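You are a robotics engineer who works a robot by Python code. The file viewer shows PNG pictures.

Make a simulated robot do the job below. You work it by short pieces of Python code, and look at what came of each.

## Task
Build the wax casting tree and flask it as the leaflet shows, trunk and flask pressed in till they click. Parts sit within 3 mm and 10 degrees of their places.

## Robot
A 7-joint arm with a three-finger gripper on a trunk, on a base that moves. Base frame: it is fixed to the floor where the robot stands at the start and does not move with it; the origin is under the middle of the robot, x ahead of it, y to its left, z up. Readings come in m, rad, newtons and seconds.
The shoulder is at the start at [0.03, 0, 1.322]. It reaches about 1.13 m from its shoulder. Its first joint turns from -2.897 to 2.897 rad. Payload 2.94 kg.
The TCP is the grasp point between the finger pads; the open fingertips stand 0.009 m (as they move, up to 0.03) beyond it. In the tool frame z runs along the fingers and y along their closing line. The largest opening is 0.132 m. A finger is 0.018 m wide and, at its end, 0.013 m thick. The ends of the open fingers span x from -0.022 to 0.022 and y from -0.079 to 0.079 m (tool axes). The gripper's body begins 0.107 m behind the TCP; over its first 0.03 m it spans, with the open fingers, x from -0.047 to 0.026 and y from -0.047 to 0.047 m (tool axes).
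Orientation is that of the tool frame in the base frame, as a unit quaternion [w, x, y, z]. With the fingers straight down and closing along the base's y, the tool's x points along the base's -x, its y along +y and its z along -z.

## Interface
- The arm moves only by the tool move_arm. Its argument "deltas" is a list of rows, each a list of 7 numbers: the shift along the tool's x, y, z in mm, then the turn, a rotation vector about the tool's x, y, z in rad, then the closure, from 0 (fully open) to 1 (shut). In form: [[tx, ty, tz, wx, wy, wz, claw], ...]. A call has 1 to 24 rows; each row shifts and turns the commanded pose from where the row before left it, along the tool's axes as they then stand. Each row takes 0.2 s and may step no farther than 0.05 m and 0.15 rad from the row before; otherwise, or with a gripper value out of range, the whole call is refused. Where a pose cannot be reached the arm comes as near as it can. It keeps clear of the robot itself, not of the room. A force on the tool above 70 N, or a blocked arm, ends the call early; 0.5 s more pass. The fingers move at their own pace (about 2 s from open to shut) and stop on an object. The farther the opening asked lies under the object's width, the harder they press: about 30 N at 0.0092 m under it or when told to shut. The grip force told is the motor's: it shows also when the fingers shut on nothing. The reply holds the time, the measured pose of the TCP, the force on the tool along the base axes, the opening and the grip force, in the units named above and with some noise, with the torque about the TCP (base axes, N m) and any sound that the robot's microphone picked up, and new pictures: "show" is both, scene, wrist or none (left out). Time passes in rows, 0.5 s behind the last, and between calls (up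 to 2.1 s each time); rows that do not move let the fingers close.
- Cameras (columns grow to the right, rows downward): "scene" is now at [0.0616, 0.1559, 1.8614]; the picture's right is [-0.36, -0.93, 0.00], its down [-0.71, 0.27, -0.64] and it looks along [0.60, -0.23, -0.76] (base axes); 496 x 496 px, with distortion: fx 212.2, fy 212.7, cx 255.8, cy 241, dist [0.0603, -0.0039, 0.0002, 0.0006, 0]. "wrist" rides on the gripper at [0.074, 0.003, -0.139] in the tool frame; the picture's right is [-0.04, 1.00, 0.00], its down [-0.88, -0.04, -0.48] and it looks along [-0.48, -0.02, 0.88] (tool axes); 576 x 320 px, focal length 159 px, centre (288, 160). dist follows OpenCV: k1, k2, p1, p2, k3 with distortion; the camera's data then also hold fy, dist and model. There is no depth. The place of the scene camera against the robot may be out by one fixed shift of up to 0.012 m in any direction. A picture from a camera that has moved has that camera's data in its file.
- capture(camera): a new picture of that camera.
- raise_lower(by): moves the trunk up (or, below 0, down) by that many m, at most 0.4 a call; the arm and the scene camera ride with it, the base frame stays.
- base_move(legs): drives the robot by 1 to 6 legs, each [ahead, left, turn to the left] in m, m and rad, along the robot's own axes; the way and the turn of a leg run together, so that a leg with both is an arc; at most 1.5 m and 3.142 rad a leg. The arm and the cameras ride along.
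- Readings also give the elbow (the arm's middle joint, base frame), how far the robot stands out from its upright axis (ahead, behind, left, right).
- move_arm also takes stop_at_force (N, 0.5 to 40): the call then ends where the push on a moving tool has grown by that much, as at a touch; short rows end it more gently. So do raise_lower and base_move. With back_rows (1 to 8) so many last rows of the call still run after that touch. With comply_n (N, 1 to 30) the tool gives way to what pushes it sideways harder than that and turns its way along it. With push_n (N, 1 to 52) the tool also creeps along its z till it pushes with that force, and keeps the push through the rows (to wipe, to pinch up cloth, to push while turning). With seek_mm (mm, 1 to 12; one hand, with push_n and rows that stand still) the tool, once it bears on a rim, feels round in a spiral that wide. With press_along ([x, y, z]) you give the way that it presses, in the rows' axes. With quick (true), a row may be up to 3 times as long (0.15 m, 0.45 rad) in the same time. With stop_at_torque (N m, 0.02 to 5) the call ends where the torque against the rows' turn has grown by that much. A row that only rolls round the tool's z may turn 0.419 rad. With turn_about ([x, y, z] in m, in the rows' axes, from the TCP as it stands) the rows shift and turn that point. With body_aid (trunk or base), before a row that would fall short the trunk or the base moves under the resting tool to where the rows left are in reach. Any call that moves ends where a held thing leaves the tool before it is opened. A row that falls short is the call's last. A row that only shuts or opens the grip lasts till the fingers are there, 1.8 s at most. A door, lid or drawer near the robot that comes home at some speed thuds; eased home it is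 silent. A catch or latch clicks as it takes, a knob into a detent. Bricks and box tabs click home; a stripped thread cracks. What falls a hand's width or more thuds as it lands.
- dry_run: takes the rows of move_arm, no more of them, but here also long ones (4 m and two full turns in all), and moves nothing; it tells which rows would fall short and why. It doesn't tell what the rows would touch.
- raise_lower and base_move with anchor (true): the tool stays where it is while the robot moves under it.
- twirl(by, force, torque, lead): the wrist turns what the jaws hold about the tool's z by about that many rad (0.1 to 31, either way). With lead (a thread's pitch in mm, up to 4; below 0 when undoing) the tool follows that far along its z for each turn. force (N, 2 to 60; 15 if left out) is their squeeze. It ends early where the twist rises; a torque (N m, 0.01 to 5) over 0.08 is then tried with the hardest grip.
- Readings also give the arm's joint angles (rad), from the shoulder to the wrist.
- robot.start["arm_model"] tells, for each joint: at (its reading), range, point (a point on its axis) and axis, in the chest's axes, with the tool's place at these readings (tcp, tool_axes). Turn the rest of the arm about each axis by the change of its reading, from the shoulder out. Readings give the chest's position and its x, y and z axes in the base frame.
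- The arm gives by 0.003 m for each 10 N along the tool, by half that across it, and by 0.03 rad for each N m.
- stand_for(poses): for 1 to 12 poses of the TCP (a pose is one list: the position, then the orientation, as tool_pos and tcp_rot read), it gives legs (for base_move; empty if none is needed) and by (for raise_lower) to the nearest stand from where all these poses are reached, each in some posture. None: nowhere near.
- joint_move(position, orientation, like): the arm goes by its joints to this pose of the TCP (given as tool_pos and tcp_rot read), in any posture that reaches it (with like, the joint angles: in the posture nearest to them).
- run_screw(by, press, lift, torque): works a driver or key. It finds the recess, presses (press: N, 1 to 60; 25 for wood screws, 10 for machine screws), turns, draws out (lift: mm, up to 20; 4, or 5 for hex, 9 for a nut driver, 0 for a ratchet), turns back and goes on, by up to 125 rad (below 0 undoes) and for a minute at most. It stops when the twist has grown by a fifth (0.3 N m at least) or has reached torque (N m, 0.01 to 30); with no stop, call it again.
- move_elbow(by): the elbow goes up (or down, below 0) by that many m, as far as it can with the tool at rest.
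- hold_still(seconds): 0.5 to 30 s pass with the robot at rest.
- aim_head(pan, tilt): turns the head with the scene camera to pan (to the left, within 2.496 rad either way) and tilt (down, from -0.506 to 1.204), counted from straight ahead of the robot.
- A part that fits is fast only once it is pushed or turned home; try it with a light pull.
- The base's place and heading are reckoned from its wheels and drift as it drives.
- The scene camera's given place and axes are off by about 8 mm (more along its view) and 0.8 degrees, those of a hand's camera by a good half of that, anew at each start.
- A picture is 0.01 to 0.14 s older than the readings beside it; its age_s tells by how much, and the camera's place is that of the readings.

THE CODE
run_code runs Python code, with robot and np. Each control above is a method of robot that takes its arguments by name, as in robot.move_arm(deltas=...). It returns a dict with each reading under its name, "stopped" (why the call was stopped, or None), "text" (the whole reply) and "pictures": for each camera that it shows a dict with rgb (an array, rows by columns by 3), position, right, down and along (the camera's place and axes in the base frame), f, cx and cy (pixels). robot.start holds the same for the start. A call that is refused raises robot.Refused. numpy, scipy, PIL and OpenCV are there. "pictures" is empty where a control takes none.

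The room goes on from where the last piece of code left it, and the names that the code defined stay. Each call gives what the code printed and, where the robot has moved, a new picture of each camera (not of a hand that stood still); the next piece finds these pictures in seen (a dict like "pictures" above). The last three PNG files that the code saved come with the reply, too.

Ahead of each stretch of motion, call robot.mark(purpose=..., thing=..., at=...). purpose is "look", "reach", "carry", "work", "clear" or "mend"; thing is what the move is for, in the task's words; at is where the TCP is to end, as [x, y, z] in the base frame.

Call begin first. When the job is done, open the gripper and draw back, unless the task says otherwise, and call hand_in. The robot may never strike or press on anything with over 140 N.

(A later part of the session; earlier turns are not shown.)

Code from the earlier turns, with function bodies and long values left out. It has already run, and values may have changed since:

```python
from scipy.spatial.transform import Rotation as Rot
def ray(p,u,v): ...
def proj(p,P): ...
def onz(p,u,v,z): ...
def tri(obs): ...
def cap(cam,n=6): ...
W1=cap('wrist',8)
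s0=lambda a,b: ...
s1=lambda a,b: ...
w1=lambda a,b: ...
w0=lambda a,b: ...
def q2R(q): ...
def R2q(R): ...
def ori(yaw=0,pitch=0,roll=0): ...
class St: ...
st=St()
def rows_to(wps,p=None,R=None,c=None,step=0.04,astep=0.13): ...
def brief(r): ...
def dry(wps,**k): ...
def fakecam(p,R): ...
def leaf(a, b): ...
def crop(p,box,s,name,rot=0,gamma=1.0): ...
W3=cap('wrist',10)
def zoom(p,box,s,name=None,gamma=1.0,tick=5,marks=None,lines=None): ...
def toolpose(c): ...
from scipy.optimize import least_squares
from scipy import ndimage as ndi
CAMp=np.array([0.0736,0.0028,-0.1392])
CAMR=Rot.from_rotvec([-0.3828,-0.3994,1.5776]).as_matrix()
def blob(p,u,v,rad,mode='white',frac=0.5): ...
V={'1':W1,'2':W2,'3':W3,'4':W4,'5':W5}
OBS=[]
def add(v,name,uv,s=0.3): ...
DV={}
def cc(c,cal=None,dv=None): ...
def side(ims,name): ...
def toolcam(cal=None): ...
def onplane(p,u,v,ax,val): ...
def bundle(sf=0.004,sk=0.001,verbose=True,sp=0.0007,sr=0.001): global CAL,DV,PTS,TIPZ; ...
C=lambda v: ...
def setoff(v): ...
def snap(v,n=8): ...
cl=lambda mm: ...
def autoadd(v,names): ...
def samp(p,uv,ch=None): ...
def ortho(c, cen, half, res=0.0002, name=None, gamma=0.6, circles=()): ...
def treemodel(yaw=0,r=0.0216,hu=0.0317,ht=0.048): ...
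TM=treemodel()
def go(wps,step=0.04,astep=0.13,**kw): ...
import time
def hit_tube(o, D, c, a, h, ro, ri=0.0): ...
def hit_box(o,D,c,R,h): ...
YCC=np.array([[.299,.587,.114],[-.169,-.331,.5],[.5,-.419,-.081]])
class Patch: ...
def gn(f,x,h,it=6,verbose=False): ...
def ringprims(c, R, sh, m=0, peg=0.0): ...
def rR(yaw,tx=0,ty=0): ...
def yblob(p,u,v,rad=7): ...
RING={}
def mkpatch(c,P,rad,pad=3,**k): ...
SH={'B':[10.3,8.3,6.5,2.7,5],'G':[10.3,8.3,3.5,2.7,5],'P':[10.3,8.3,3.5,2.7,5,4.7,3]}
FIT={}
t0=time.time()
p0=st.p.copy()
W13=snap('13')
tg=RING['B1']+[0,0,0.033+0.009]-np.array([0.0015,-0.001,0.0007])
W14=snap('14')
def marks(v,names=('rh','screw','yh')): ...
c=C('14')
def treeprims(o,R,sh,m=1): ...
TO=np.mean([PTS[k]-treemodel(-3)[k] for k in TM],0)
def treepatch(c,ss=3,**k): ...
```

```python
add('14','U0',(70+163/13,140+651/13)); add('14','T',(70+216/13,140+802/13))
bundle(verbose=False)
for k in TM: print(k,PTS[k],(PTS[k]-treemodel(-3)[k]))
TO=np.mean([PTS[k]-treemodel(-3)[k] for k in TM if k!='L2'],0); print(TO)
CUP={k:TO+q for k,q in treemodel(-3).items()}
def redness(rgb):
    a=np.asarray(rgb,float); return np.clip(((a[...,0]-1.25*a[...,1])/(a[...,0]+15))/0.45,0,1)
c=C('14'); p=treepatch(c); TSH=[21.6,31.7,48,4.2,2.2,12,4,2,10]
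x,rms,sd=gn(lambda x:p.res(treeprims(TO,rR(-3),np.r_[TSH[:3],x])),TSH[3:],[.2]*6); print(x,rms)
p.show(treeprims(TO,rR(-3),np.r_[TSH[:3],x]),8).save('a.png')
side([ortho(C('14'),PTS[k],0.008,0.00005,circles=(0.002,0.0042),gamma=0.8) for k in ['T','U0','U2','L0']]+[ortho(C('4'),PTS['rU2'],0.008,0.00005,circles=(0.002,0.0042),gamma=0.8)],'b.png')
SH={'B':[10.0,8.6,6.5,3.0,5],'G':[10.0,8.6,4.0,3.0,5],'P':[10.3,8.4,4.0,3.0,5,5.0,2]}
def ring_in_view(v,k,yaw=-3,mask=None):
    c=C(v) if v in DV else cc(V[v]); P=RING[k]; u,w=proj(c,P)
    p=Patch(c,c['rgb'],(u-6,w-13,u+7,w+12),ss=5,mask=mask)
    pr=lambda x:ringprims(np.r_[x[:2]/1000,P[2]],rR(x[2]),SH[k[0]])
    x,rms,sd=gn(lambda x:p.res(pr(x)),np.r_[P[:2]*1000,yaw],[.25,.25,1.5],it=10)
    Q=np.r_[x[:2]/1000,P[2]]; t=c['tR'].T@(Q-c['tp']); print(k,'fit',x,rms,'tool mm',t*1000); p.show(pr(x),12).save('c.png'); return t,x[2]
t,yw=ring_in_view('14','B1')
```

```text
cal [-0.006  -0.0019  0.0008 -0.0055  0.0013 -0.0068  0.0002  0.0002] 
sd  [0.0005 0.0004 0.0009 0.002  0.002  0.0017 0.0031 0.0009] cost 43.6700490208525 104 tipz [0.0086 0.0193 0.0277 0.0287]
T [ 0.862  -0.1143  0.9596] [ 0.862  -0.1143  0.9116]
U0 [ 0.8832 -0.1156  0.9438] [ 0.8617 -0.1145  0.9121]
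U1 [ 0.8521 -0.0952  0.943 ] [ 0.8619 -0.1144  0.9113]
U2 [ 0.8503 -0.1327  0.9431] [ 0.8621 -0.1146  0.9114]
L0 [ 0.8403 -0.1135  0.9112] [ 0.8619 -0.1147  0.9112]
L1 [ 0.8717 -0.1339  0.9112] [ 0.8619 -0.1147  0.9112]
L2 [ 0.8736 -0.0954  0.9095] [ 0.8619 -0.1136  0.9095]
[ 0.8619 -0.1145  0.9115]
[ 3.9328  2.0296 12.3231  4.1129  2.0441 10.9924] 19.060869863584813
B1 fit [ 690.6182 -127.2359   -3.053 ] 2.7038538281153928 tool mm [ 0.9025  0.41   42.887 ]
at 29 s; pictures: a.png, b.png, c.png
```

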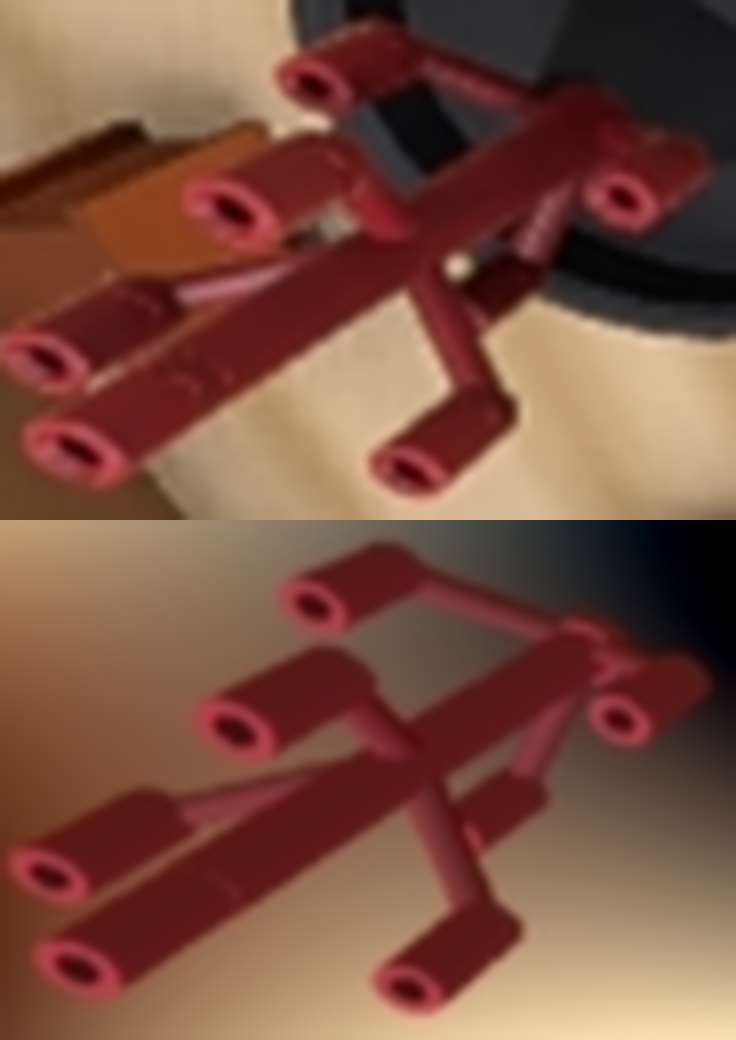

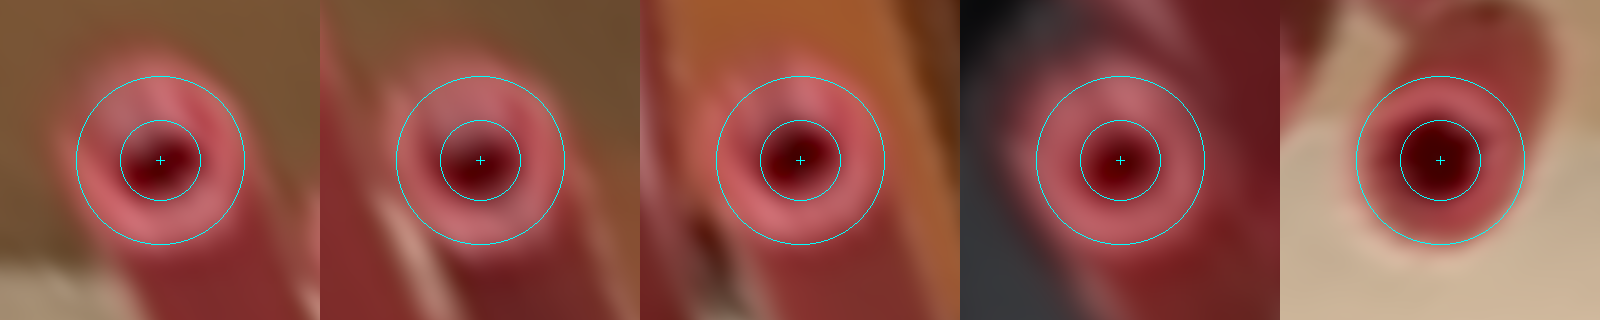

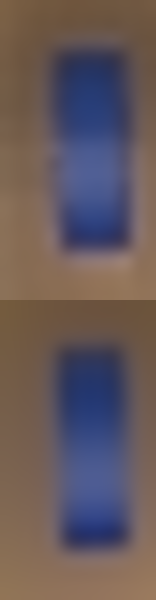

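```python
TSH=[21.6,31.7,48,4.1,2.1,12.3,4.1,2.05,11]
def fitring(k,vs,shape=False):
    ps=[mkpatch(C(v),RING[k],0.011,1.5) for v in vs]; sh=SH[k[0]]
    pr=lambda x:ringprims(x[:3]/1000,rR(x[3]),np.r_[x[4:7],sh[3:]])
    def f(x):
        out=[]
        for i,p in enumerate(ps):
            o=p.o; p.o=o+(p.c['right']*x[7+2*i]+p.c['down']*x[8+2*i])/1000; out.append(p.res(pr(x))); p.o=o
        return np.r_[np.concatenate(out),x[7:]*40,(x[4:7]-sh[:3])*(10 if shape else 1000)]
    x,rms,sd=gn(f,np.r_[RING[k]*1000,-3,sh[:3],np.zeros(2*len(ps))],np.r_[[.2]*3,1.5,[.2]*3,[.2]*2*len(ps)],it=8)
    print(k,x[:7].round(2),round(rms,1),x[7:].round(1)); return x
for k in ['B1','G1','G2','B2','B3','P']:
    x=fitring(k,['1','4','5','8','10','13']+(['14'] if k in('B1','G1','G2','P','B3') else []),True); RING[k]=x[:3]/1000
x=fitring('G3',['1','5','6','7','14'],False); RING['G3']=x[:3]/1000
```

```text
B1 [ 691.67 -126.45  879.34   -2.92   10.03    8.79    6.62] 8.1 [ 0.2 -0.4 -0.2  0.2  0.1 -0.1  0.   0.4 -0.2 -0.2  0.2 -0.1 -0.9  0.4]
G1 [ 736.04 -129.43  880.77   -3.08    9.78    8.78    4.17] 5.9 [ 0.1 -0.4  0.1  0.2 -0.2 -0.1  0.1 -0.1  0.3 -0.6  0.3 -0.3 -1.3  0.3]
G2 [694.36 -84.9  880.77  -1.87   9.9    8.89   4.03] 6.6 [ 0.3 -0.2  0.1  0.5 -0.3 -0.   0.3  0.6  0.3 -0.3  0.5 -0.  -1.3  0.1]
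B2 [741.01 -46.29 882.43  -1.8    9.89   8.58   6.42] 7.5 [ 0.2  0.2 -0.   0.7 -0.5  0.3  0.3  0.7  0.5 -0.4  0.4 -1.4]
B3 [699.11  -1.91 881.27  -2.18   9.94   8.3    6.08] 7.1 [ 0.1 -0.   0.   0.4 -0.1  0.   0.6  0.7  0.3 -0.6  0.6 -0.2 -1.8  0.2]
P [696.26 -42.42 879.63  -1.5   10.41   8.5    4.26] 7.2 [-0.  -0.5 -0.2  0.3 -0.1  0.2 -0.   0.6 -0.4 -0.6  0.1 -0.1 -1.1 -0. ]
G3 [742.16  -5.92 882.74   0.83   9.99   8.6    4.  ] 8.2 [ 0.2 -0.7 -0.2 -0.6 -0.4 -0.  -0.4  0.4  0.4 -0.2]
at 29 s; pictures: none, as the robot has not moved
```

```python
W1['tpr']=np.array([0.6892,-0.4089,1.1654]); W3['tpr']=np.array([0.9773,-0.2106,0.9734])
def toolpose(c):
    M=np.stack([c['right'],c['down'],c['along']],1); U,_,Vt=np.linalg.svd(M); M=U@Vt
    R=M@CAMR.T; p=np.array(c['position'])-R@CAMp
    if 'rd' in c:
        p=(p+np.array(c['rd']['tool_pos']))/2; R=Rot.from_matrix([R,q2R(c['rd']['tcp_rot'])]).mean().as_matrix()
    elif 'tpr' in c: p=(p+c['tpr'])/2
    return p,R
_tp=toolpose
def toolpose(c):
    if '_tp' not in c: c['_tp']=_tp(c)
    return c['_tp']
def ringobs(v,k,s=0.35):
    c=C(v) if v in DV else cc(V[v]); p=mkpatch(c,RING[k],0.011,2)
    P=lambda x:RING[k]+(c['right']*x[0]+c['down']*x[1])/1000
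    x,rms,sd=gn(lambda x:p.res(ringprims(P(x),rR(-3),SH[k[0]])),[0,0],[.3,.3],it=10)
    add(v,k,proj(c,P(x)),s); return x
for k in ['B1','G1','G2','B2','B3','P']:
    for v in ['1','4','5','6','8','9','10','13']+(['14'] if k in('B1','G1','G2','P','B3') else []):
        if (k,v)!=('B1','6'): ringobs(v,k)
for v in ['1','5','6','7','14']: ringobs(v,'G3')
bundle(verbose=False,sp=0.0005,sr=0.0008)
for k in RING: print(k,PTS[k])
print(PTS['rh'],PTS['hole'],[PTS[k]-treemodel(-3)[k] for k in TM])
for v in ['5','6','7','8','9','10','13','14']: print(v,(DV[v][:3]*1000).round(1),end=' '); setoff(v)
RING['B1']=PTS['B1'].copy(); RING['B1'][2]=np.mean([PTS[k][2] for k in ['B1','G1','G2','B2','B3']])
t,yw=ring_in_view('14','B1')
```

```text
cal [-0.0062 -0.002   0.0011 -0.0067  0.0017 -0.0062 -0.0015  0.0001] 
sd  [0.0004 0.0003 0.0009 0.0015 0.0016 0.0014 0.0028 0.0009] cost 56.46173618560775 161 tipz [0.0086 0.0193 0.0278 0.0288]
B1 [ 0.6914 -0.1258  0.8791]
G1 [ 0.7356 -0.1282  0.8793]
G2 [ 0.6938 -0.0837  0.8797]
B2 [ 0.74   -0.0439  0.8793]
P [ 0.6959 -0.0415  0.8794]
B3 [0.6983 0.0003 0.8794]
G3 [ 0.7427 -0.0013  0.8791]
[ 0.7106 -0.1811  0.8656] [ 0.862  -0.1141  0.8869] [array([ 0.8621, -0.1138,  0.9114]), array([ 0.8617, -0.114 ,  0.9119]), array([ 0.8619, -0.1139,  0.9113]), array([ 0.8621, -0.1141,  0.9113]), array([ 0.8619, -0.1142,  0.9113]), array([ 0.8619, -0.1141,  0.9111]), array([ 0.8619, -0.113 ,  0.9093])]
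5 [-0.2  0.2 -0.7] off [ 0.676  -0.2238  1.107 ] [-0.2717  0.0714 -0.2107]
6 [-0.1  0.2 -0.3] off [ 2.0193 -1.8716  0.7755] [-0.175   0.0283  0.1564]
7 [-0.2 -0.4  0.2] off [ 1.9765 -1.1086  0.5163] [-0.2571  0.1313  0.1554]
8 [-0.2  0.1 -0. ] off [ 0.5881  0.8679 -0.2545] [-0.2832  0.0964  0.1795]
9 [ 0.  -0.6 -0.3] off [ 1.0197  0.2538 -0.6908] [-0.2521  0.1395  0.1515]
10 [-0.3 -0.1 -0. ] off [ 1.1676  0.6665 -0.5281] [-0.2704  0.2163  0.211 ]
13 [-0.6 -0.   0. ] off [ 0.085  -0.3816 -0.1782] [-0.0978  0.2941  0.145 ]
14 [ 0.7  0.7 -0.1] off [1.2461 0.4894 1.0823] [-0.1912  0.1453  0.1819]
B1 fit [ 691.3201 -126.1494   -3.1706] 2.934836405229884 tool mm [ 0.7462  0.4481 43.4355]
at 29 s; pictures: c.png
```

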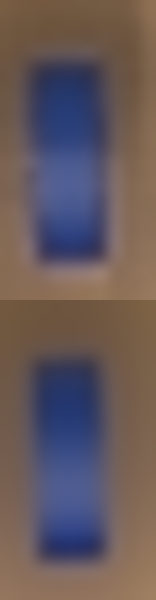

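```python
for k in RING: RING[k]=np.r_[PTS[k][:2],0.8793]
TO=np.mean([PTS[k]-treemodel(-3)[k] for k in TM if k!='L2'],0); CUP={k:TO+q for k,q in treemodel(-3).items()}
r=go([dict(p=st.p+st.R@np.array([t[0],t[1],t[2]-0.033]),n=3,c=cl(15)),dict(c=cl(2))],stop_at_force=8)
W15=snap('15'); marks('15',('rh','screw'))
zoom(W15,(265,115,315,170),16,'a.png',marks=[proj(cc(W15),RING['B1'])],gamma=0.7)
```

```text
t 31.1 pos [0.6918, -0.1265, 0.9124] err mm [ 1.6183 -0.0079  1.1159] rot err deg [-0.23  0.41  0.15] F [-0.5, 0.3, 0.0] T [-0.02, 0.0, 0.0] gap 0.0069 gf 29.5 stopped None
    joints allow a turn about the tool's z of [4.363, -4.363]
view 15 meas-cmd [ 1.742  -0.6868  0.8481] [-0.3068  0.4532  0.099 ]
15 rh [266.   90.3] [-0.4  -0.69] True
15 screw [150.1 121.7] [-0.6  -0.41] True
at 31 s; pictures: scene, wrist, a.png
```

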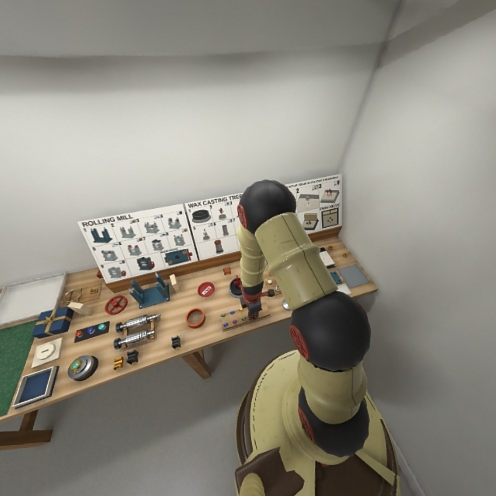

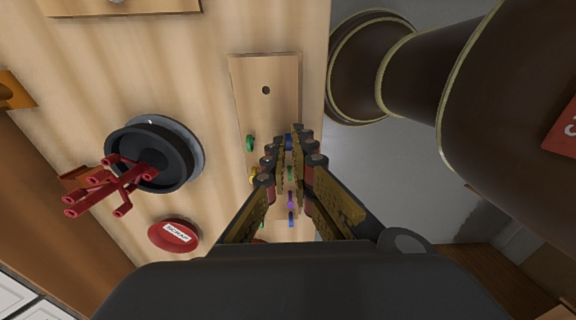

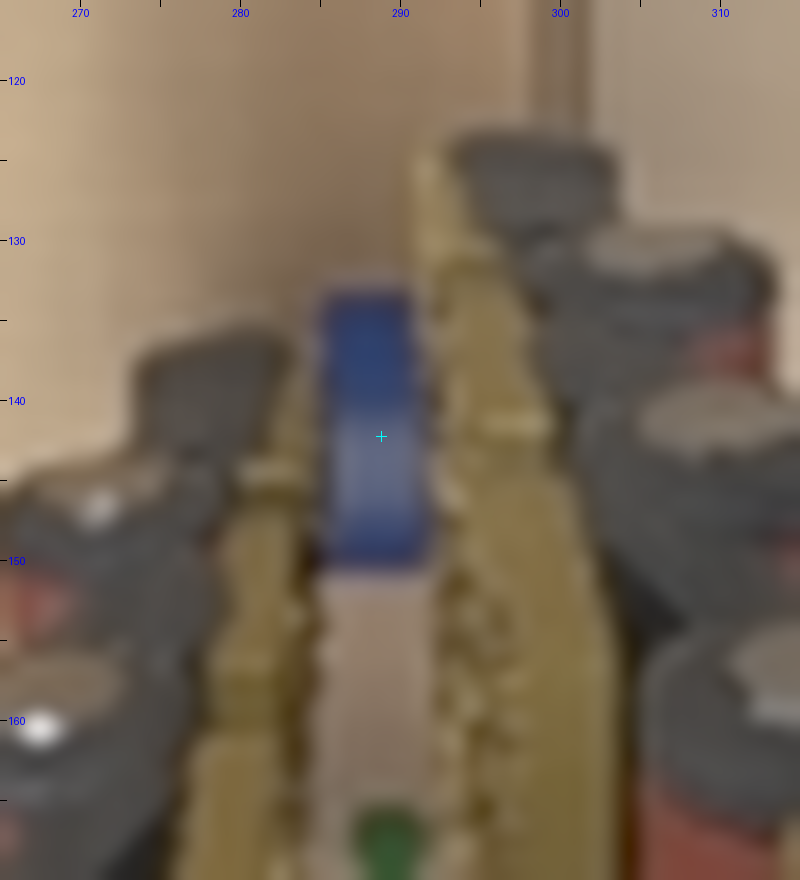

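```python
print('knuckle',onplane(toolcam(),313.5,133,0,0.021)*1000,'centre',onplane(toolcam(),305.8,130.5,0,0.023)*1000,'tip',onplane(toolcam(),303.6,125.5,0,0.02)*1000,onplane(toolcam(),291,124,0,0.022)*1000)
for k in ['G2','P','B3']: ringobs('15',k,0.5)
def Rx(d): return Rot.from_euler('x',d,degrees=True).as_matrix()
def smooth(pts,Rs=None,n=None,step=0.03):
    # quadratic/cubic Bezier through control points, eased at both ends
    pts=np.array(pts,float); from math import comb
    B=lambda t:sum(comb(len(pts)-1,i)*t**i*(1-t)**(len(pts)-1-i)*pts[i] for i in range(len(pts)))
    T=np.linspace(0,1,200); Q=np.array([B(t) for t in T]); s=np.r_[0,np.cumsum(np.linalg.norm(np.diff(Q,axis=0),axis=1))]
    n=n or int(np.ceil(s[-1]/step)); u=np.arange(1,n+1)/n; e=0.35*u+0.65*(3*u*u-2*u**3)
    out=[]
    for a in e:
        w=dict(p=B(np.interp(a*s[-1],s,T)),step=0.0499,astep=0.1499)
        if Rs is not None: w['R']=Rs(a)
        out.append(w)
    return out
p0=st.p.copy(); Rt=ori(87.1)@Rx(6)
tip=np.array([0,0,0.033+0.0137+0.009])
tg=CUP['L0']+[0,0,0.008]-Rt@tip-np.array([0.0008,0.0003,-0.0003])
robot.mark(purpose='carry',thing='blue ring',at=(tg-[0,0,0.012]).round(4).tolist())
a=p0+[0,0,0.013]
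w=[dict(p=a,n=2)]+smooth([a,a+[0,0,0.065],tg+[-0.05,0,0.025],tg],lambda e:ori(87.1)@Rx(6*e),step=0.025)
print([ (x['p']).round(3).tolist() for x in w])
r=go(w)
W16=snap('16'); marks('16',('rh','screw','yh'))
zoom(W16,(235,100,315,170),14,'a.png',marks=[proj(cc(W16),CUP[k]) for k in CUP],gamma=0.7)
zoom(W16,(320,50,420,150),9,'b.png')
```

```text
knuckle [21.     22.539  -3.2802] centre [23.     15.8819 -1.5851] tip [20.     16.3847 24.4453] [22.      3.3232 24.7662]
[[0.69, -0.126, 0.924], [0.691, -0.126, 0.937], [0.7, -0.125, 0.956], [0.719, -0.123, 0.974], [0.746, -0.119, 0.984], [0.775, -0.116, 0.987], [0.802, -0.114, 0.985], [0.822, -0.113, 0.98], [0.834, -0.113, 0.975]]
t 33.6 pos [0.8388, -0.1122, 0.975] err mm [ 5.0445  0.6907 -0.0676] rot err deg [-0.26  0.25  0.29] F [-0.6, 1.2, -0.5] T [-0.02, -0.01, 0.02] gap 0.0069 gf 29.7 stopped None
    joints allow a turn about the tool's z of [4.363, -1.571]
view 16 meas-cmd [4.3143 0.0652 0.1585] [-0.2245  0.2183  0.2415]
16 rh [390.8  64. ] [-0.72 -0.45] True
16 screw [279.   91.6] [-0.57 -1.22] True
16 yh [364.6 142.4] [-0.67 -0.29] True
at 34 s; pictures: scene, wrist, a.png, b.png
```

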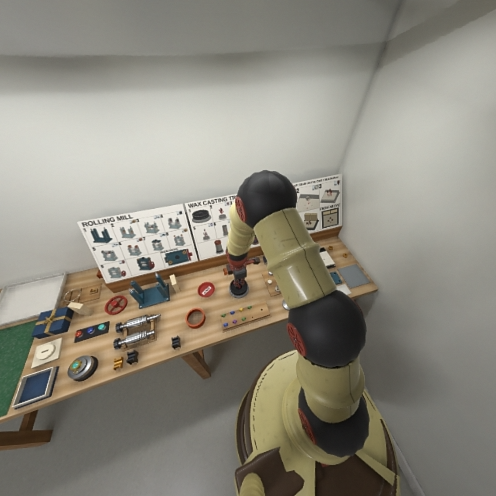

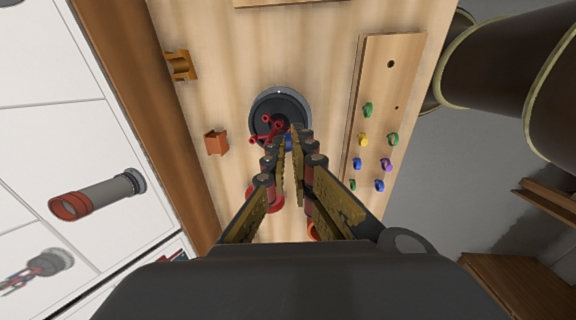

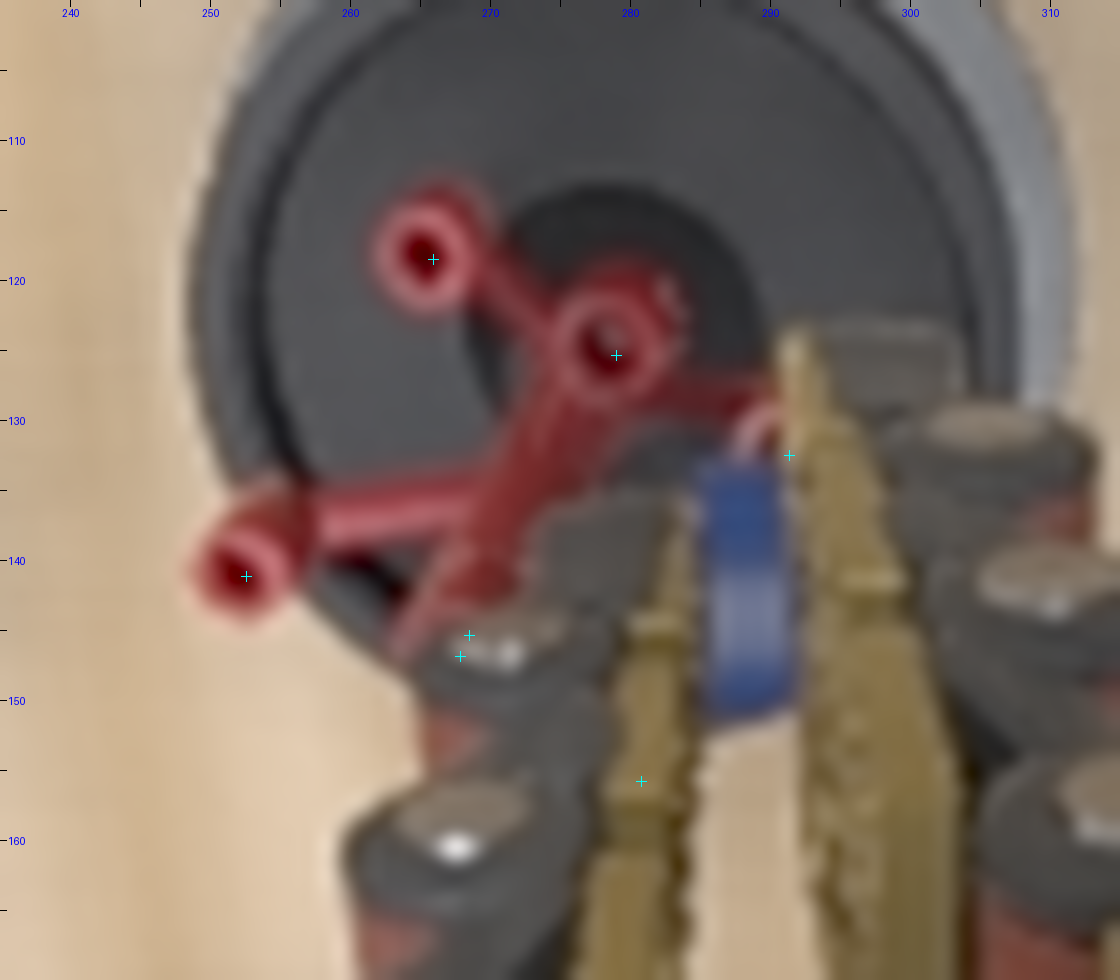

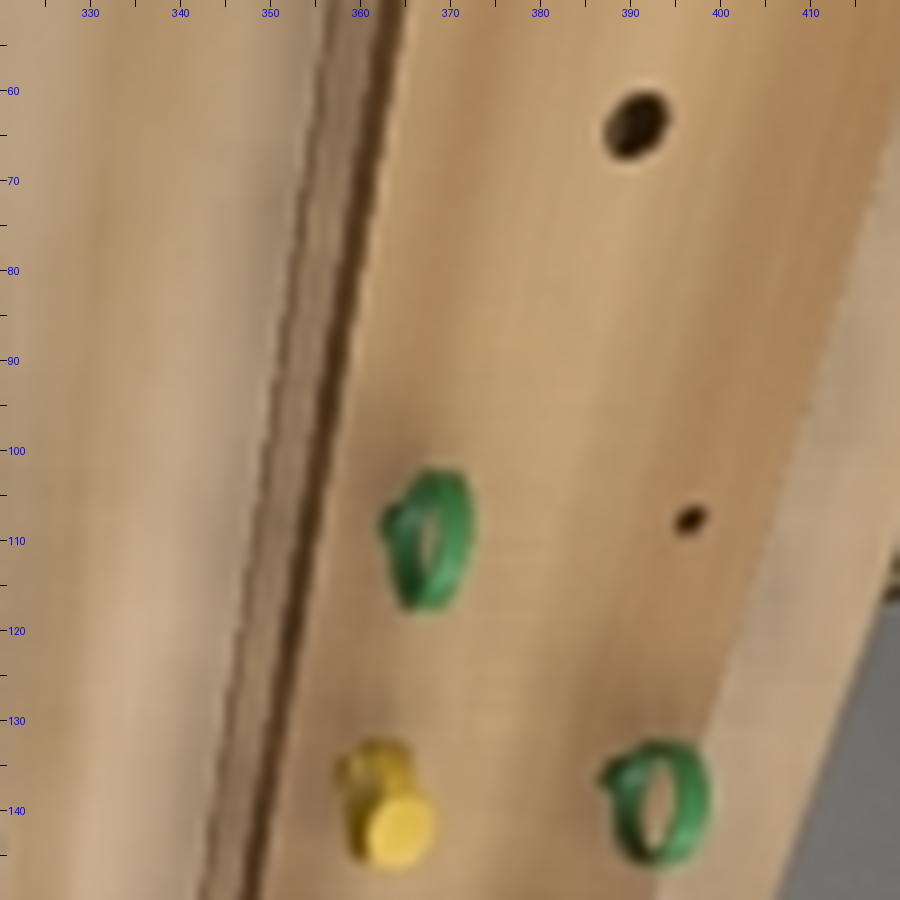

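```python
W=cap('wrist',4); print(W['position'],W16['position'],blob(W,390.8,64,6,'dark'))
print(r['text'])
def cupobs(v,ks,s=0.2,shift=(0,0),name=None):
    c=C(v) if v in DV else cc(V[v]); ims=[]
    for k in ks:
        u,w=proj(c,CUP[k])+np.array(shift); dep=(CUP[k]-c['position'])@c['along']
        p=Patch(c,c['rgb'],(u-5,w-5,u+5,w+5),ss=6)
        U,Wv=np.meshgrid(np.arange(p.box[0],p.box[2])+.5,np.arange(p.box[1],p.box[3])+.5); p.w=(np.hypot(U-u,Wv-w)<0.0052*159/dep).ravel()*1.
        d=lambda x:(c['right']*x[0]+c['down']*x[1])/1000
        pr=lambda x:treeprims(TO+d(x),rR(-3),TSH)
        x,rms,sd=gn(lambda x:p.res(pr(x)),np.array(shift)*dep/0.159,[.25,.25],it=10)
        uv=proj(c,CUP[k]+d(x)); print(v,k,uv.round(2),(uv-proj(c,CUP[k])).round(2),round(rms,1)); ims.append(p.show(pr(x),16))
        OBS[:]=[o for o in OBS if (o[0],o[1])!=(v,k)]; add(v,k,uv,s)
    if name: side(ims,name)
cupobs('16',['L1','U2','U0'],shift=(-0.7,-0.5),name='a.png')
def viewfit(v,sp=0.0006,sr=0.0008):
    ob=[o for o in OBS if o[0]==v and (o[1] in CUP or o[1] in PTS)]
    P=np.array([CUP[o[1]] if o[1] in CUP else PTS[o[1]] for o in ob]); uv=np.array([o[2:] for o in ob])
    f=lambda x:np.r_[((np.atleast_2d(proj(cc(V[v],dv=x),P))-uv[:,:2])/uv[:,2:]).ravel(),x[:3]/sp,x[3:]/sr]
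    s=least_squares(f,np.zeros(6),x_scale=0.001,loss='soft_l1',f_scale=2); DV[v]=s.x
    print('dv',(s.x*1000).round(2),'res',{o[1]:(e*o[4]).round(2).tolist() for o,e in zip(ob,s.fun[:-6].reshape(-1,2))}); setoff(v)
for k in ['G1','G2','P','B2','B3']: ringobs('16',k,0.4)
viewfit('16'); viewfit('15')
def intool(v,P): c=C(v); return c['tR'].T@(np.array(P)-c['tp'])
print('L0',intool('16',CUP['L0'])*1000,'T',intool('16',CUP['T'])*1000,'ring at pick',intool('15',RING['B1'])*1000)
def held(v,col,z):
    a=np.asarray(V[v]['rgb'],float); 
    prof=samp(V[v],np.array([[288.3+(w-142)*0.04+du,w] for w in np.arange(128,157,0.1) for du in(-1,0,1)])).reshape(-1,3,3).mean(1)
    g=np.gradient(ndi.gaussian_filter1d(prof@YCC[0],3)); ws=np.arange(128,157,0.1)
    print('edges',[(round(ws[i],1),round(g[i],1)) for i in range(1,len(g)-1) if abs(g[i])>1 and abs(g[i])>=abs(g[i-1]) and abs(g[i])>abs(g[i+1])])
held('15','B',0.033); held('16','B',0.033)
for X in (-0.001,0,0.001):
    th=np.linspace(0,6.283,200); uv=proj(toolcam(),np.stack([X+0.01*np.cos(th),0*th,0.033+0.01*np.sin(th)],1)); print(X,uv[:,1].min(),uv[:,1].max(),uv[:,0].mean())
h=blob(W16,396.7,107.8,4,'dark'); print(onz(C('16'),*h,0.8656)); side([ortho(C('16'),onz(C('16'),*h,0.8656),0.008,0.00005,circles=(0.002,),gamma=1),ortho(C('16'),PTS['rh'],0.008,0.00005,circles=(0.004,),gamma=1)],'b.png')
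```

```text
[ 0.817  -0.1857  1.1139] [ 0.817  -0.1857  1.1139] (np.float64(390.82882379248656), np.float64(64.02191413237925))
time_s: 33.6
tool_pos: [0.8388, -0.1122, 0.975]
tcp_rot: [0.033, -0.69, 0.722, -0.038]
ft_force: [-0.6, 1.2, -0.5]
wrist_torque: [-0.02, -0.01, 0.02]
finger_gap: 0.0069
gripper_force: 29.7
joint angles: [-0.082, 0.459, 0.515, 1.787, -0.061, 0.276, -1.386]
elbow: [0.6118, -0.1279, 1.613]
joints allow a turn about the tool's z of: [4.363, -1.571]
trunk travel left (down, up): [-0.386, 0.154]
robot x, y, heading: [0.2765, -0.1523, 0.001]
stands out: [0.596, 0.271, 0.276, 0.27]
chest position: [0.2841, -0.1492, 1.3211]
chest axes: [[1.0, -0.0004, -0.0052], [0.0004, 1.0, -0.0012], [0.0052, 0.0012, 1.0]]
head pan, tilt: [-0.363, 0.867]
16 L1 [265.26 118.14] [-0.71 -0.36] 2.4
16 U2 [278.16 125.25] [-0.9  -0.11] 3.8
16 U0 [252.   141.21] [-0.62  0.03] 3.4
dv [-0.82  0.34  0.01  0.45  0.23 -0.33] res {'rh': [0.06, 0.13], 'screw': [-0.02, 0.99], 'yh': [0.09, 0.04], 'L1': [0.03, 0.13], 'U2': [0.11, -0.16], 'U0': [-0.12, -0.27], 'G1': [0.01, 0.15], 'G2': [0.1, 0.11], 'P': [0.02, 0.05], 'B2': [0.03, 0.22], 'B3': [-0.01, 0.06]}
off [3.4937 0.4021 0.1707] [-0.1988  0.2315  0.2228]
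dv [-0.25  0.55 -0.23  0.    0.04  0.03] res {'rh': [0.07, 0.17], 'screw': [0.04, 0.03], 'G2': [-0.07, 0.1], 'P': [0.17, -0.11], 'B3': [-0.1, -0.23]}
off [ 1.4926 -0.1393  0.6173] [-0.3067  0.4555  0.1009]
L0 [ 0.0166  3.3099 63.8573] T [  0.3142 -23.0127  18.2767] ring at pick [-0.9683  0.0991 32.5981]
edges [(np.float64(133.1), np.float64(-2.7)), (np.float64(141.2), np.float64(1.2)), (np.float64(147.0), np.float64(-1.2)), (np.float64(150.9), np.float64(4.1))]
edges [(np.float64(129.7), np.float64(2.4)), (np.float64(133.1), np.float64(-1.1)), (np.float64(141.1), np.float64(1.6)), (np.float64(147.2), np.float64(-1.4)), (np.float64(151.9), np.float64(5.9))]
-0.001 133.05336383077488 150.5346307075393 288.5046581264414
0 132.20990770267596 149.74769279089915 288.4738035024744
0.001 131.36201605457674 148.9566722446286 288.44278767682454
[ 0.6916 -0.126   0.8656]
at 34 s; pictures: a.png, b.png
```

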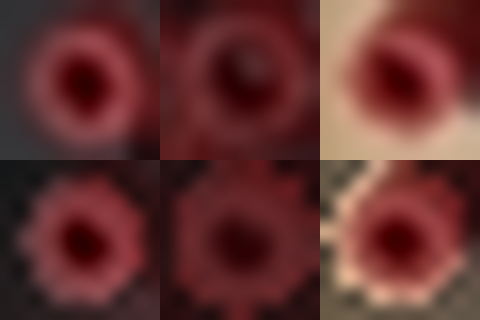

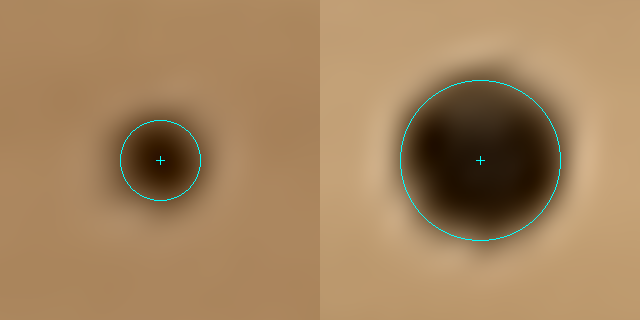

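```python
HR=intool('15',RING['B1']); HT=intool('15',RING['B1']-[0,0,0.0227]); HR[1]=HT[1]=0.0; print(HT*1000)
def tiperr(v,k):
    c=C(v); e=CUP[k]-(c['tp']+c['tR']@HT); az=np.arctan2(*(CUP[k]-TO)[1::-1]) if k!='T' else 0
    print('cup - tip (base mm)',(e*1000).round(2)); return e
e=tiperr('16','L0')
r=go([dict(p=st.p+e+[0,0,0.002],n=3),dict(n=1)],stop_at_force=3)
def locate(v,cups,rings=(),mk=('rh','yh')):
    W=snap(v); marks(v,mk)
    for k in rings: ringobs(v,k,0.4)
    if any(o[0]==v for o in OBS): viewfit(v)
    cupobs(v,cups); viewfit(v)
    zoom(W,(240,100,330,170),12,'a.png',marks=[proj(C(v),CUP[k]) for k in CUP],gamma=0.7)
locate('17',['L1','U2','U0'],['G1','G2']); e=tiperr('17','L0'); print('T',intool('17',CUP['T'])*1000)
```

```text
[-1.0987  0.     55.2971]
cup - tip (base mm) [-2.48 -1.03 -8.85]
t 34.5 pos [0.8329, -0.1122, 0.9689] err mm [1.6267 1.7235 0.6783] rot err deg [-0.25  0.25  0.13] F [-0.8, -0.2, 0.2] T [0.02, 0.05, 0.0] gap 0.0069 gf 29.5 stopped None
    joints allow a turn about the tool's z of [4.363, -1.571]
view 17 meas-cmd [1.5834 0.6672 0.5363] [-0.2285  0.2394  0.1305]
17 rh [389.6  64.7] [ 0.27 -0.11] True
17 yh [363.1 144.7] [ 0.23 -0.07] True
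dv [ 0.19  0.05 -0.06  0.02 -0.04 -0.01] res {'rh': [-0.06, 0.04], 'yh': [-0.06, 0.04], 'G1': [0.04, -0.16], 'G2': [0.01, 0.07]}
off [1.7781 0.7188 0.4763] [-0.2273  0.237   0.1299]
17 L1 [260.9  120.51] [-0.05  0.13] 3.1
17 U2 [273.28 127.84] [-0.27  0.11] 3.9
17 U0 [246.81 144.21] [0.02 0.34] 3.6
dv [ 0.12 -0.06 -0.23  0.1  -0.04 -0.28] res {'rh': [-0.09, 0.1], 'yh': [-0.08, 0.15], 'G1': [0.01, -0.06], 'G2': [0.0, 0.16], 'L1': [-0.03, 0.0], 'U2': [0.18, 0.05], 'U0': [-0.12, -0.18]}
off [1.7    0.6062 0.3032] [-0.2225  0.2371  0.1144]
cup - tip (base mm) [ 1.8  -0.17 -2.13]
T [ -0.7474 -27.8996  12.0172]
at 35 s; pictures: scene, wrist, a.png
```

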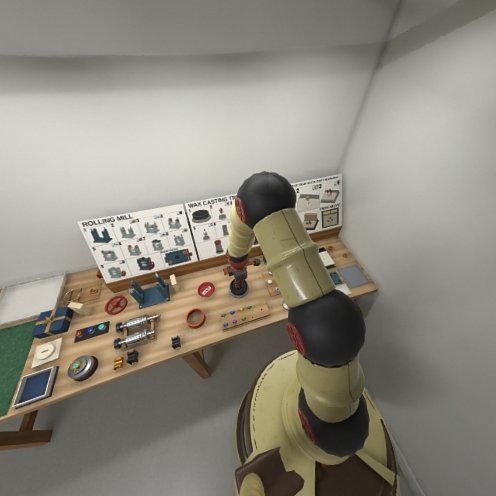

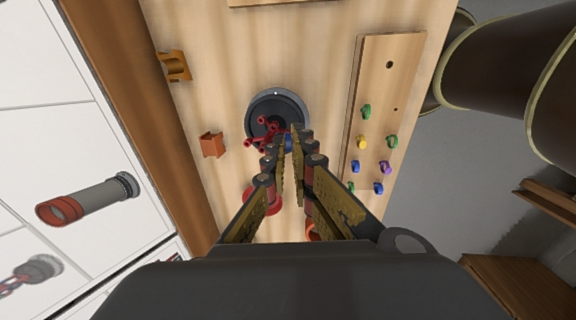

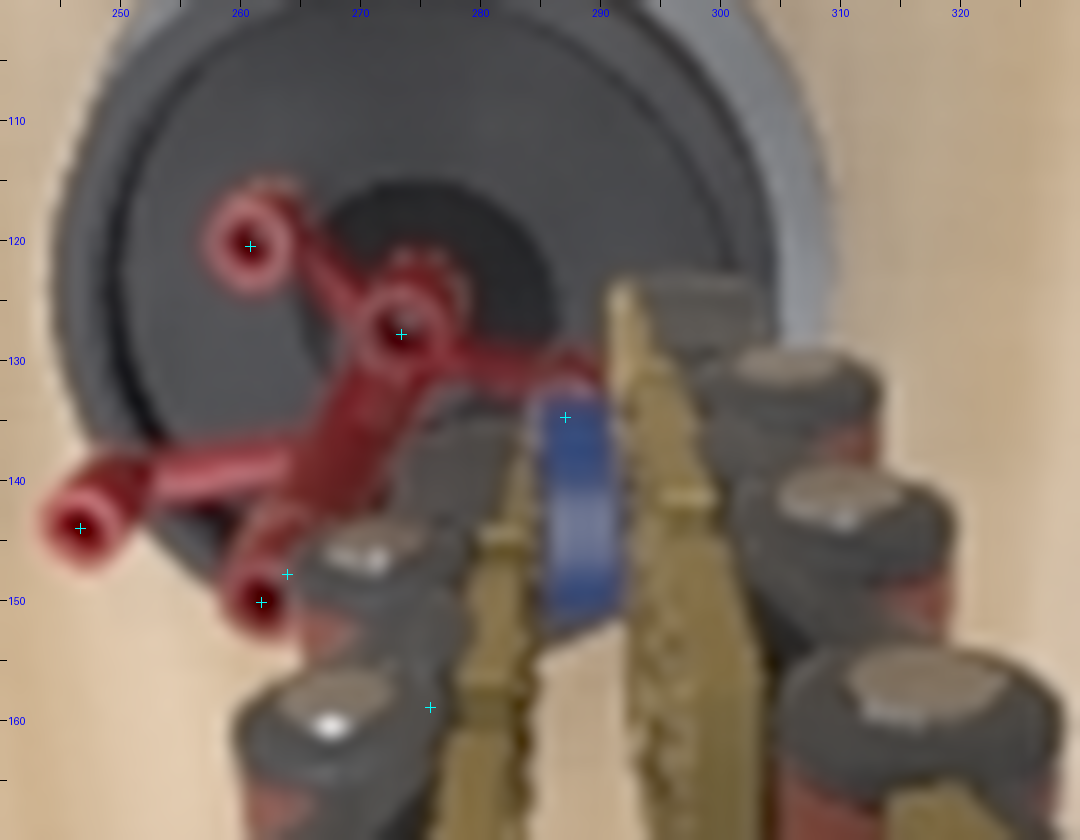

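```python
r=go([dict(p=st.p+[0.0015,-0.0002,-0.0008],n=2),dict(n=1)],stop_at_force=3)
locate('18',['L1','U2','U0'],['G1','G2']); e=tiperr('18','L0'); print('T',intool('18',CUP['T'])*1000)
```

```text
t 35.3 pos [0.8337, -0.1129, 0.9683] err mm [0.9267 1.2235 0.8783] rot err deg [-0.26  0.25  0.29] F [0.1, -0.1, 0.0] T [-0.03, 0.02, -0.03] gap 0.0069 gf 30.4 stopped None
    joints allow a turn about the tool's z of [4.363, -1.571]
view 18 meas-cmd [1.4667 0.8679 0.7822] [-0.2737  0.2467  0.2108]
18 rh [391.3  65.2] [0.58 0.3 ] True
18 yh [364.5 145.4] [0.49 0.38] True
dv [ 0.46 -0.38 -0.31 -0.04 -0.13  0.1 ] res {'rh': [-0.11, 0.02], 'yh': [-0.1, -0.03], 'G1': [-0.05, -0.2], 'G2': [0.09, -0.07]}
off [1.9295 0.4842 0.4711] [-0.276   0.2394  0.2167]
18 L1 [262.14 121.03] [-0.02  0.24] 2.6
18 U2 [274.69 128.68] [-0.32  0.42] 4.3
18 U0 [248.21 144.99] [0.19 0.6 ] 3.0
dv [ 0.42 -0.69 -0.53  0.19 -0.08 -0.42] res {'rh': [-0.14, 0.23], 'yh': [-0.1, 0.18], 'G1': [-0.07, 0.02], 'G2': [0.1, 0.12], 'L1': [-0.03, 0.06], 'U2': [0.27, -0.07], 'U0': [-0.23, -0.26]}
off [1.8831 0.1766 0.2542] [-0.2628  0.242   0.1867]
cup - tip (base mm) [ 0.12  0.49 -1.28]
T [ -1.2623 -26.2844  10.9961]
at 35 s; pictures: scene, wrist, a.png
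```

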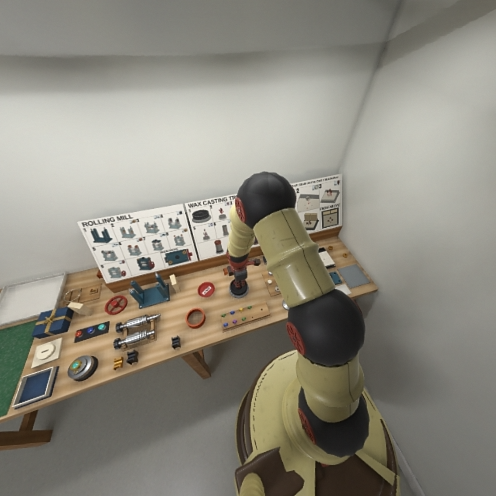

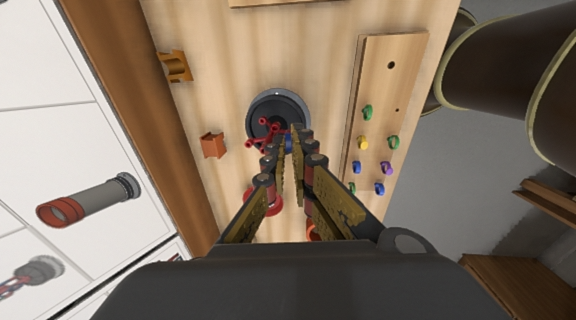

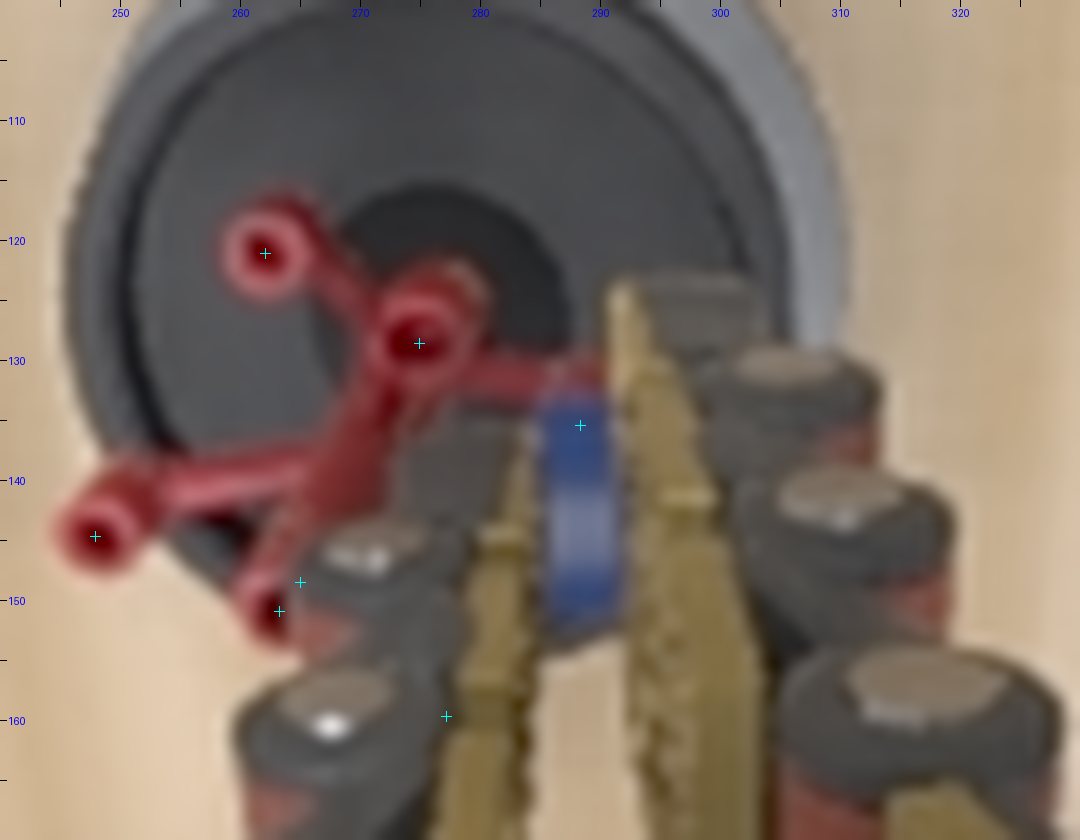

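```python
p0=st.p.copy()
r=go([dict(p=p0+[0.0001,0.0004,-0.0008]),dict(p=p0+[0.0003,0.0004,-0.0063],n=6),dict(n=2)],stop_at_force=2.5)
locate('19',['L1','U2','U0'],['G1','G2']); e=tiperr('19','L0'); print('T',intool('19',CUP['T'])*1000); held('19','B',0)
```

```text
t 37.3 pos [0.834, -0.1124, 0.963] err mm [0.9267 1.3235 1.8783] rot err deg [-0.18  0.17  0.29] F [0.7, 0.1, -1.0] T [0.02, -0.03, 0.01] gap 0.0069 gf 29.7 stopped None
    mean force [0.34, 0.18, 0.43]
    joints allow a turn about the tool's z of [4.363, -1.571]
view 19 meas-cmd [0.8723 0.5533 0.8609] [-0.2469  0.2209  0.2578]
19 rh [393.5  64.6] [0.44 0.03] True
19 yh [365.6 147. ] [0.36 0.17] True
dv [ 0.31 -0.1  -0.18  0.   -0.08  0.03] res {'rh': [-0.09, 0.03], 'yh': [-0.08, -0.06], 'G1': [0.04, -0.14], 'G2': [0.03, 0.07]}
off [1.183  0.4563 0.6799] [-0.2467  0.2165  0.2592]
19 L1 [260.67 121.89] [0.09 0.15] 3.0
19 U2 [273.53 129.83] [-0.05  0.17] 3.2
19 U0 [246.16 146.62] [0.33 0.45] 3.4
dv [ 0.39 -0.32 -0.17  0.14  0.   -0.35] res {'rh': [-0.09, 0.19], 'yh': [-0.04, 0.06], 'G1': [0.07, -0.01], 'G2': [0.06, 0.17], 'L1': [0.0, 0.03], 'U2': [0.15, 0.04], 'U0': [-0.21, -0.25]}
off [1.2645 0.2302 0.6954] [-0.2388  0.221   0.2379]
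cup - tip (base mm) [0.42 0.01 4.57]
T [ -0.7706 -27.2102   5.2131]
edges [(np.float64(141.0), np.float64(1.5)), (np.float64(147.1), np.float64(-1.5)), (np.float64(155.2), np.float64(5.7))]
at 37 s; pictures: scene, wrist, a.png
```

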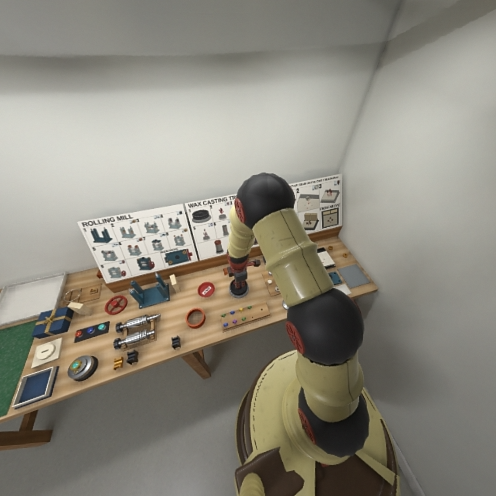

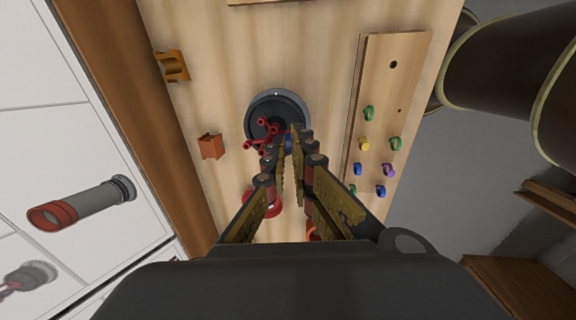

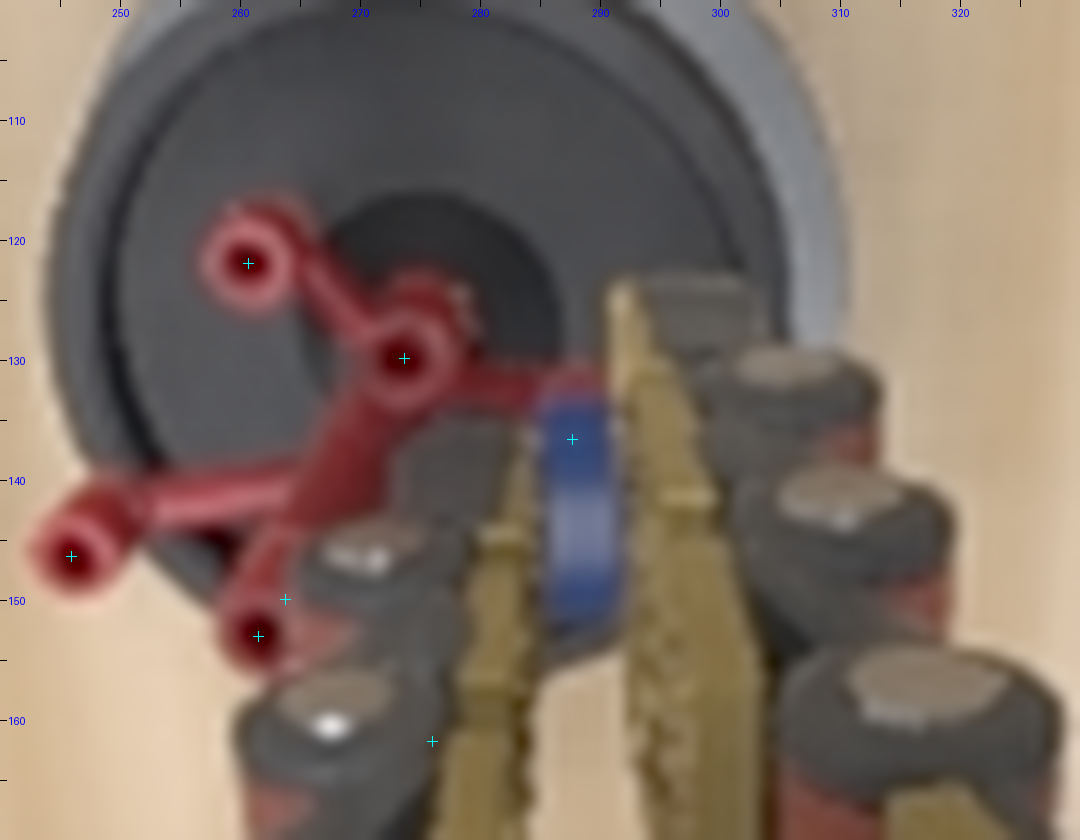

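```python
Rn_=st.R@Rx(0.7); piv=HT-[0,0,0.003]
r=go([dict(p=st.p+st.R@piv-Rn_@piv+[0,0,-0.0008],R=Rn_)],stop_at_force=2.5)
if not r['stopped']:
    robot.mark(purpose='clear',thing='blue ring',at=(st.p+[-0.003,0,0.02]).round(4).tolist())
    r=go([dict(c=cl(10.3))])
W20=snap('20'); zoom(W20,(240,100,330,170),12,'a.png',gamma=0.7); held('20','B',0)
```

```text
t 37.8 pos [0.8356, -0.1131, 0.962] err mm [3.1609 0.5914 1.7489] rot err deg [-0.07  0.3   0.14] F [0.9, 0.3, -0.3] T [-0.02, -0.02, 0.0] gap 0.0069 gf 29.6 stopped None
    joints allow a turn about the tool's z of [4.363, -1.571]
t 38.6 pos [0.8357, -0.113, 0.9615] err mm [3.2609 0.6914 1.2489] rot err deg [-0.    0.38  0.3 ] F [0.3, 0.4, 0.1] T [-0.03, 0.0, -0.05] gap 0.0107 gf 0.2 stopped None
    mean force [0.09, 0.04, -0.05]
    joints allow a turn about the tool's z of [4.363, -1.571]
view 20 meas-cmd [2.1482 0.4739 0.8592] [-0.0107  0.357   0.2431]
edges [(np.float64(130.1), np.float64(2.0)), (np.float64(132.4), np.float64(-1.5)), (np.float64(140.1), np.float64(1.5)), (np.float64(145.9), np.float64(-1.6)), (np.float64(148.7), np.float64(1.6)), (np.float64(150.1), np.float64(-3.5)), (np.float64(152.2), np.float64(1.8)), (np.float64(155.2), np.float64(5.2))]
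at 39 s; pictures: scene, wrist, a.png
```

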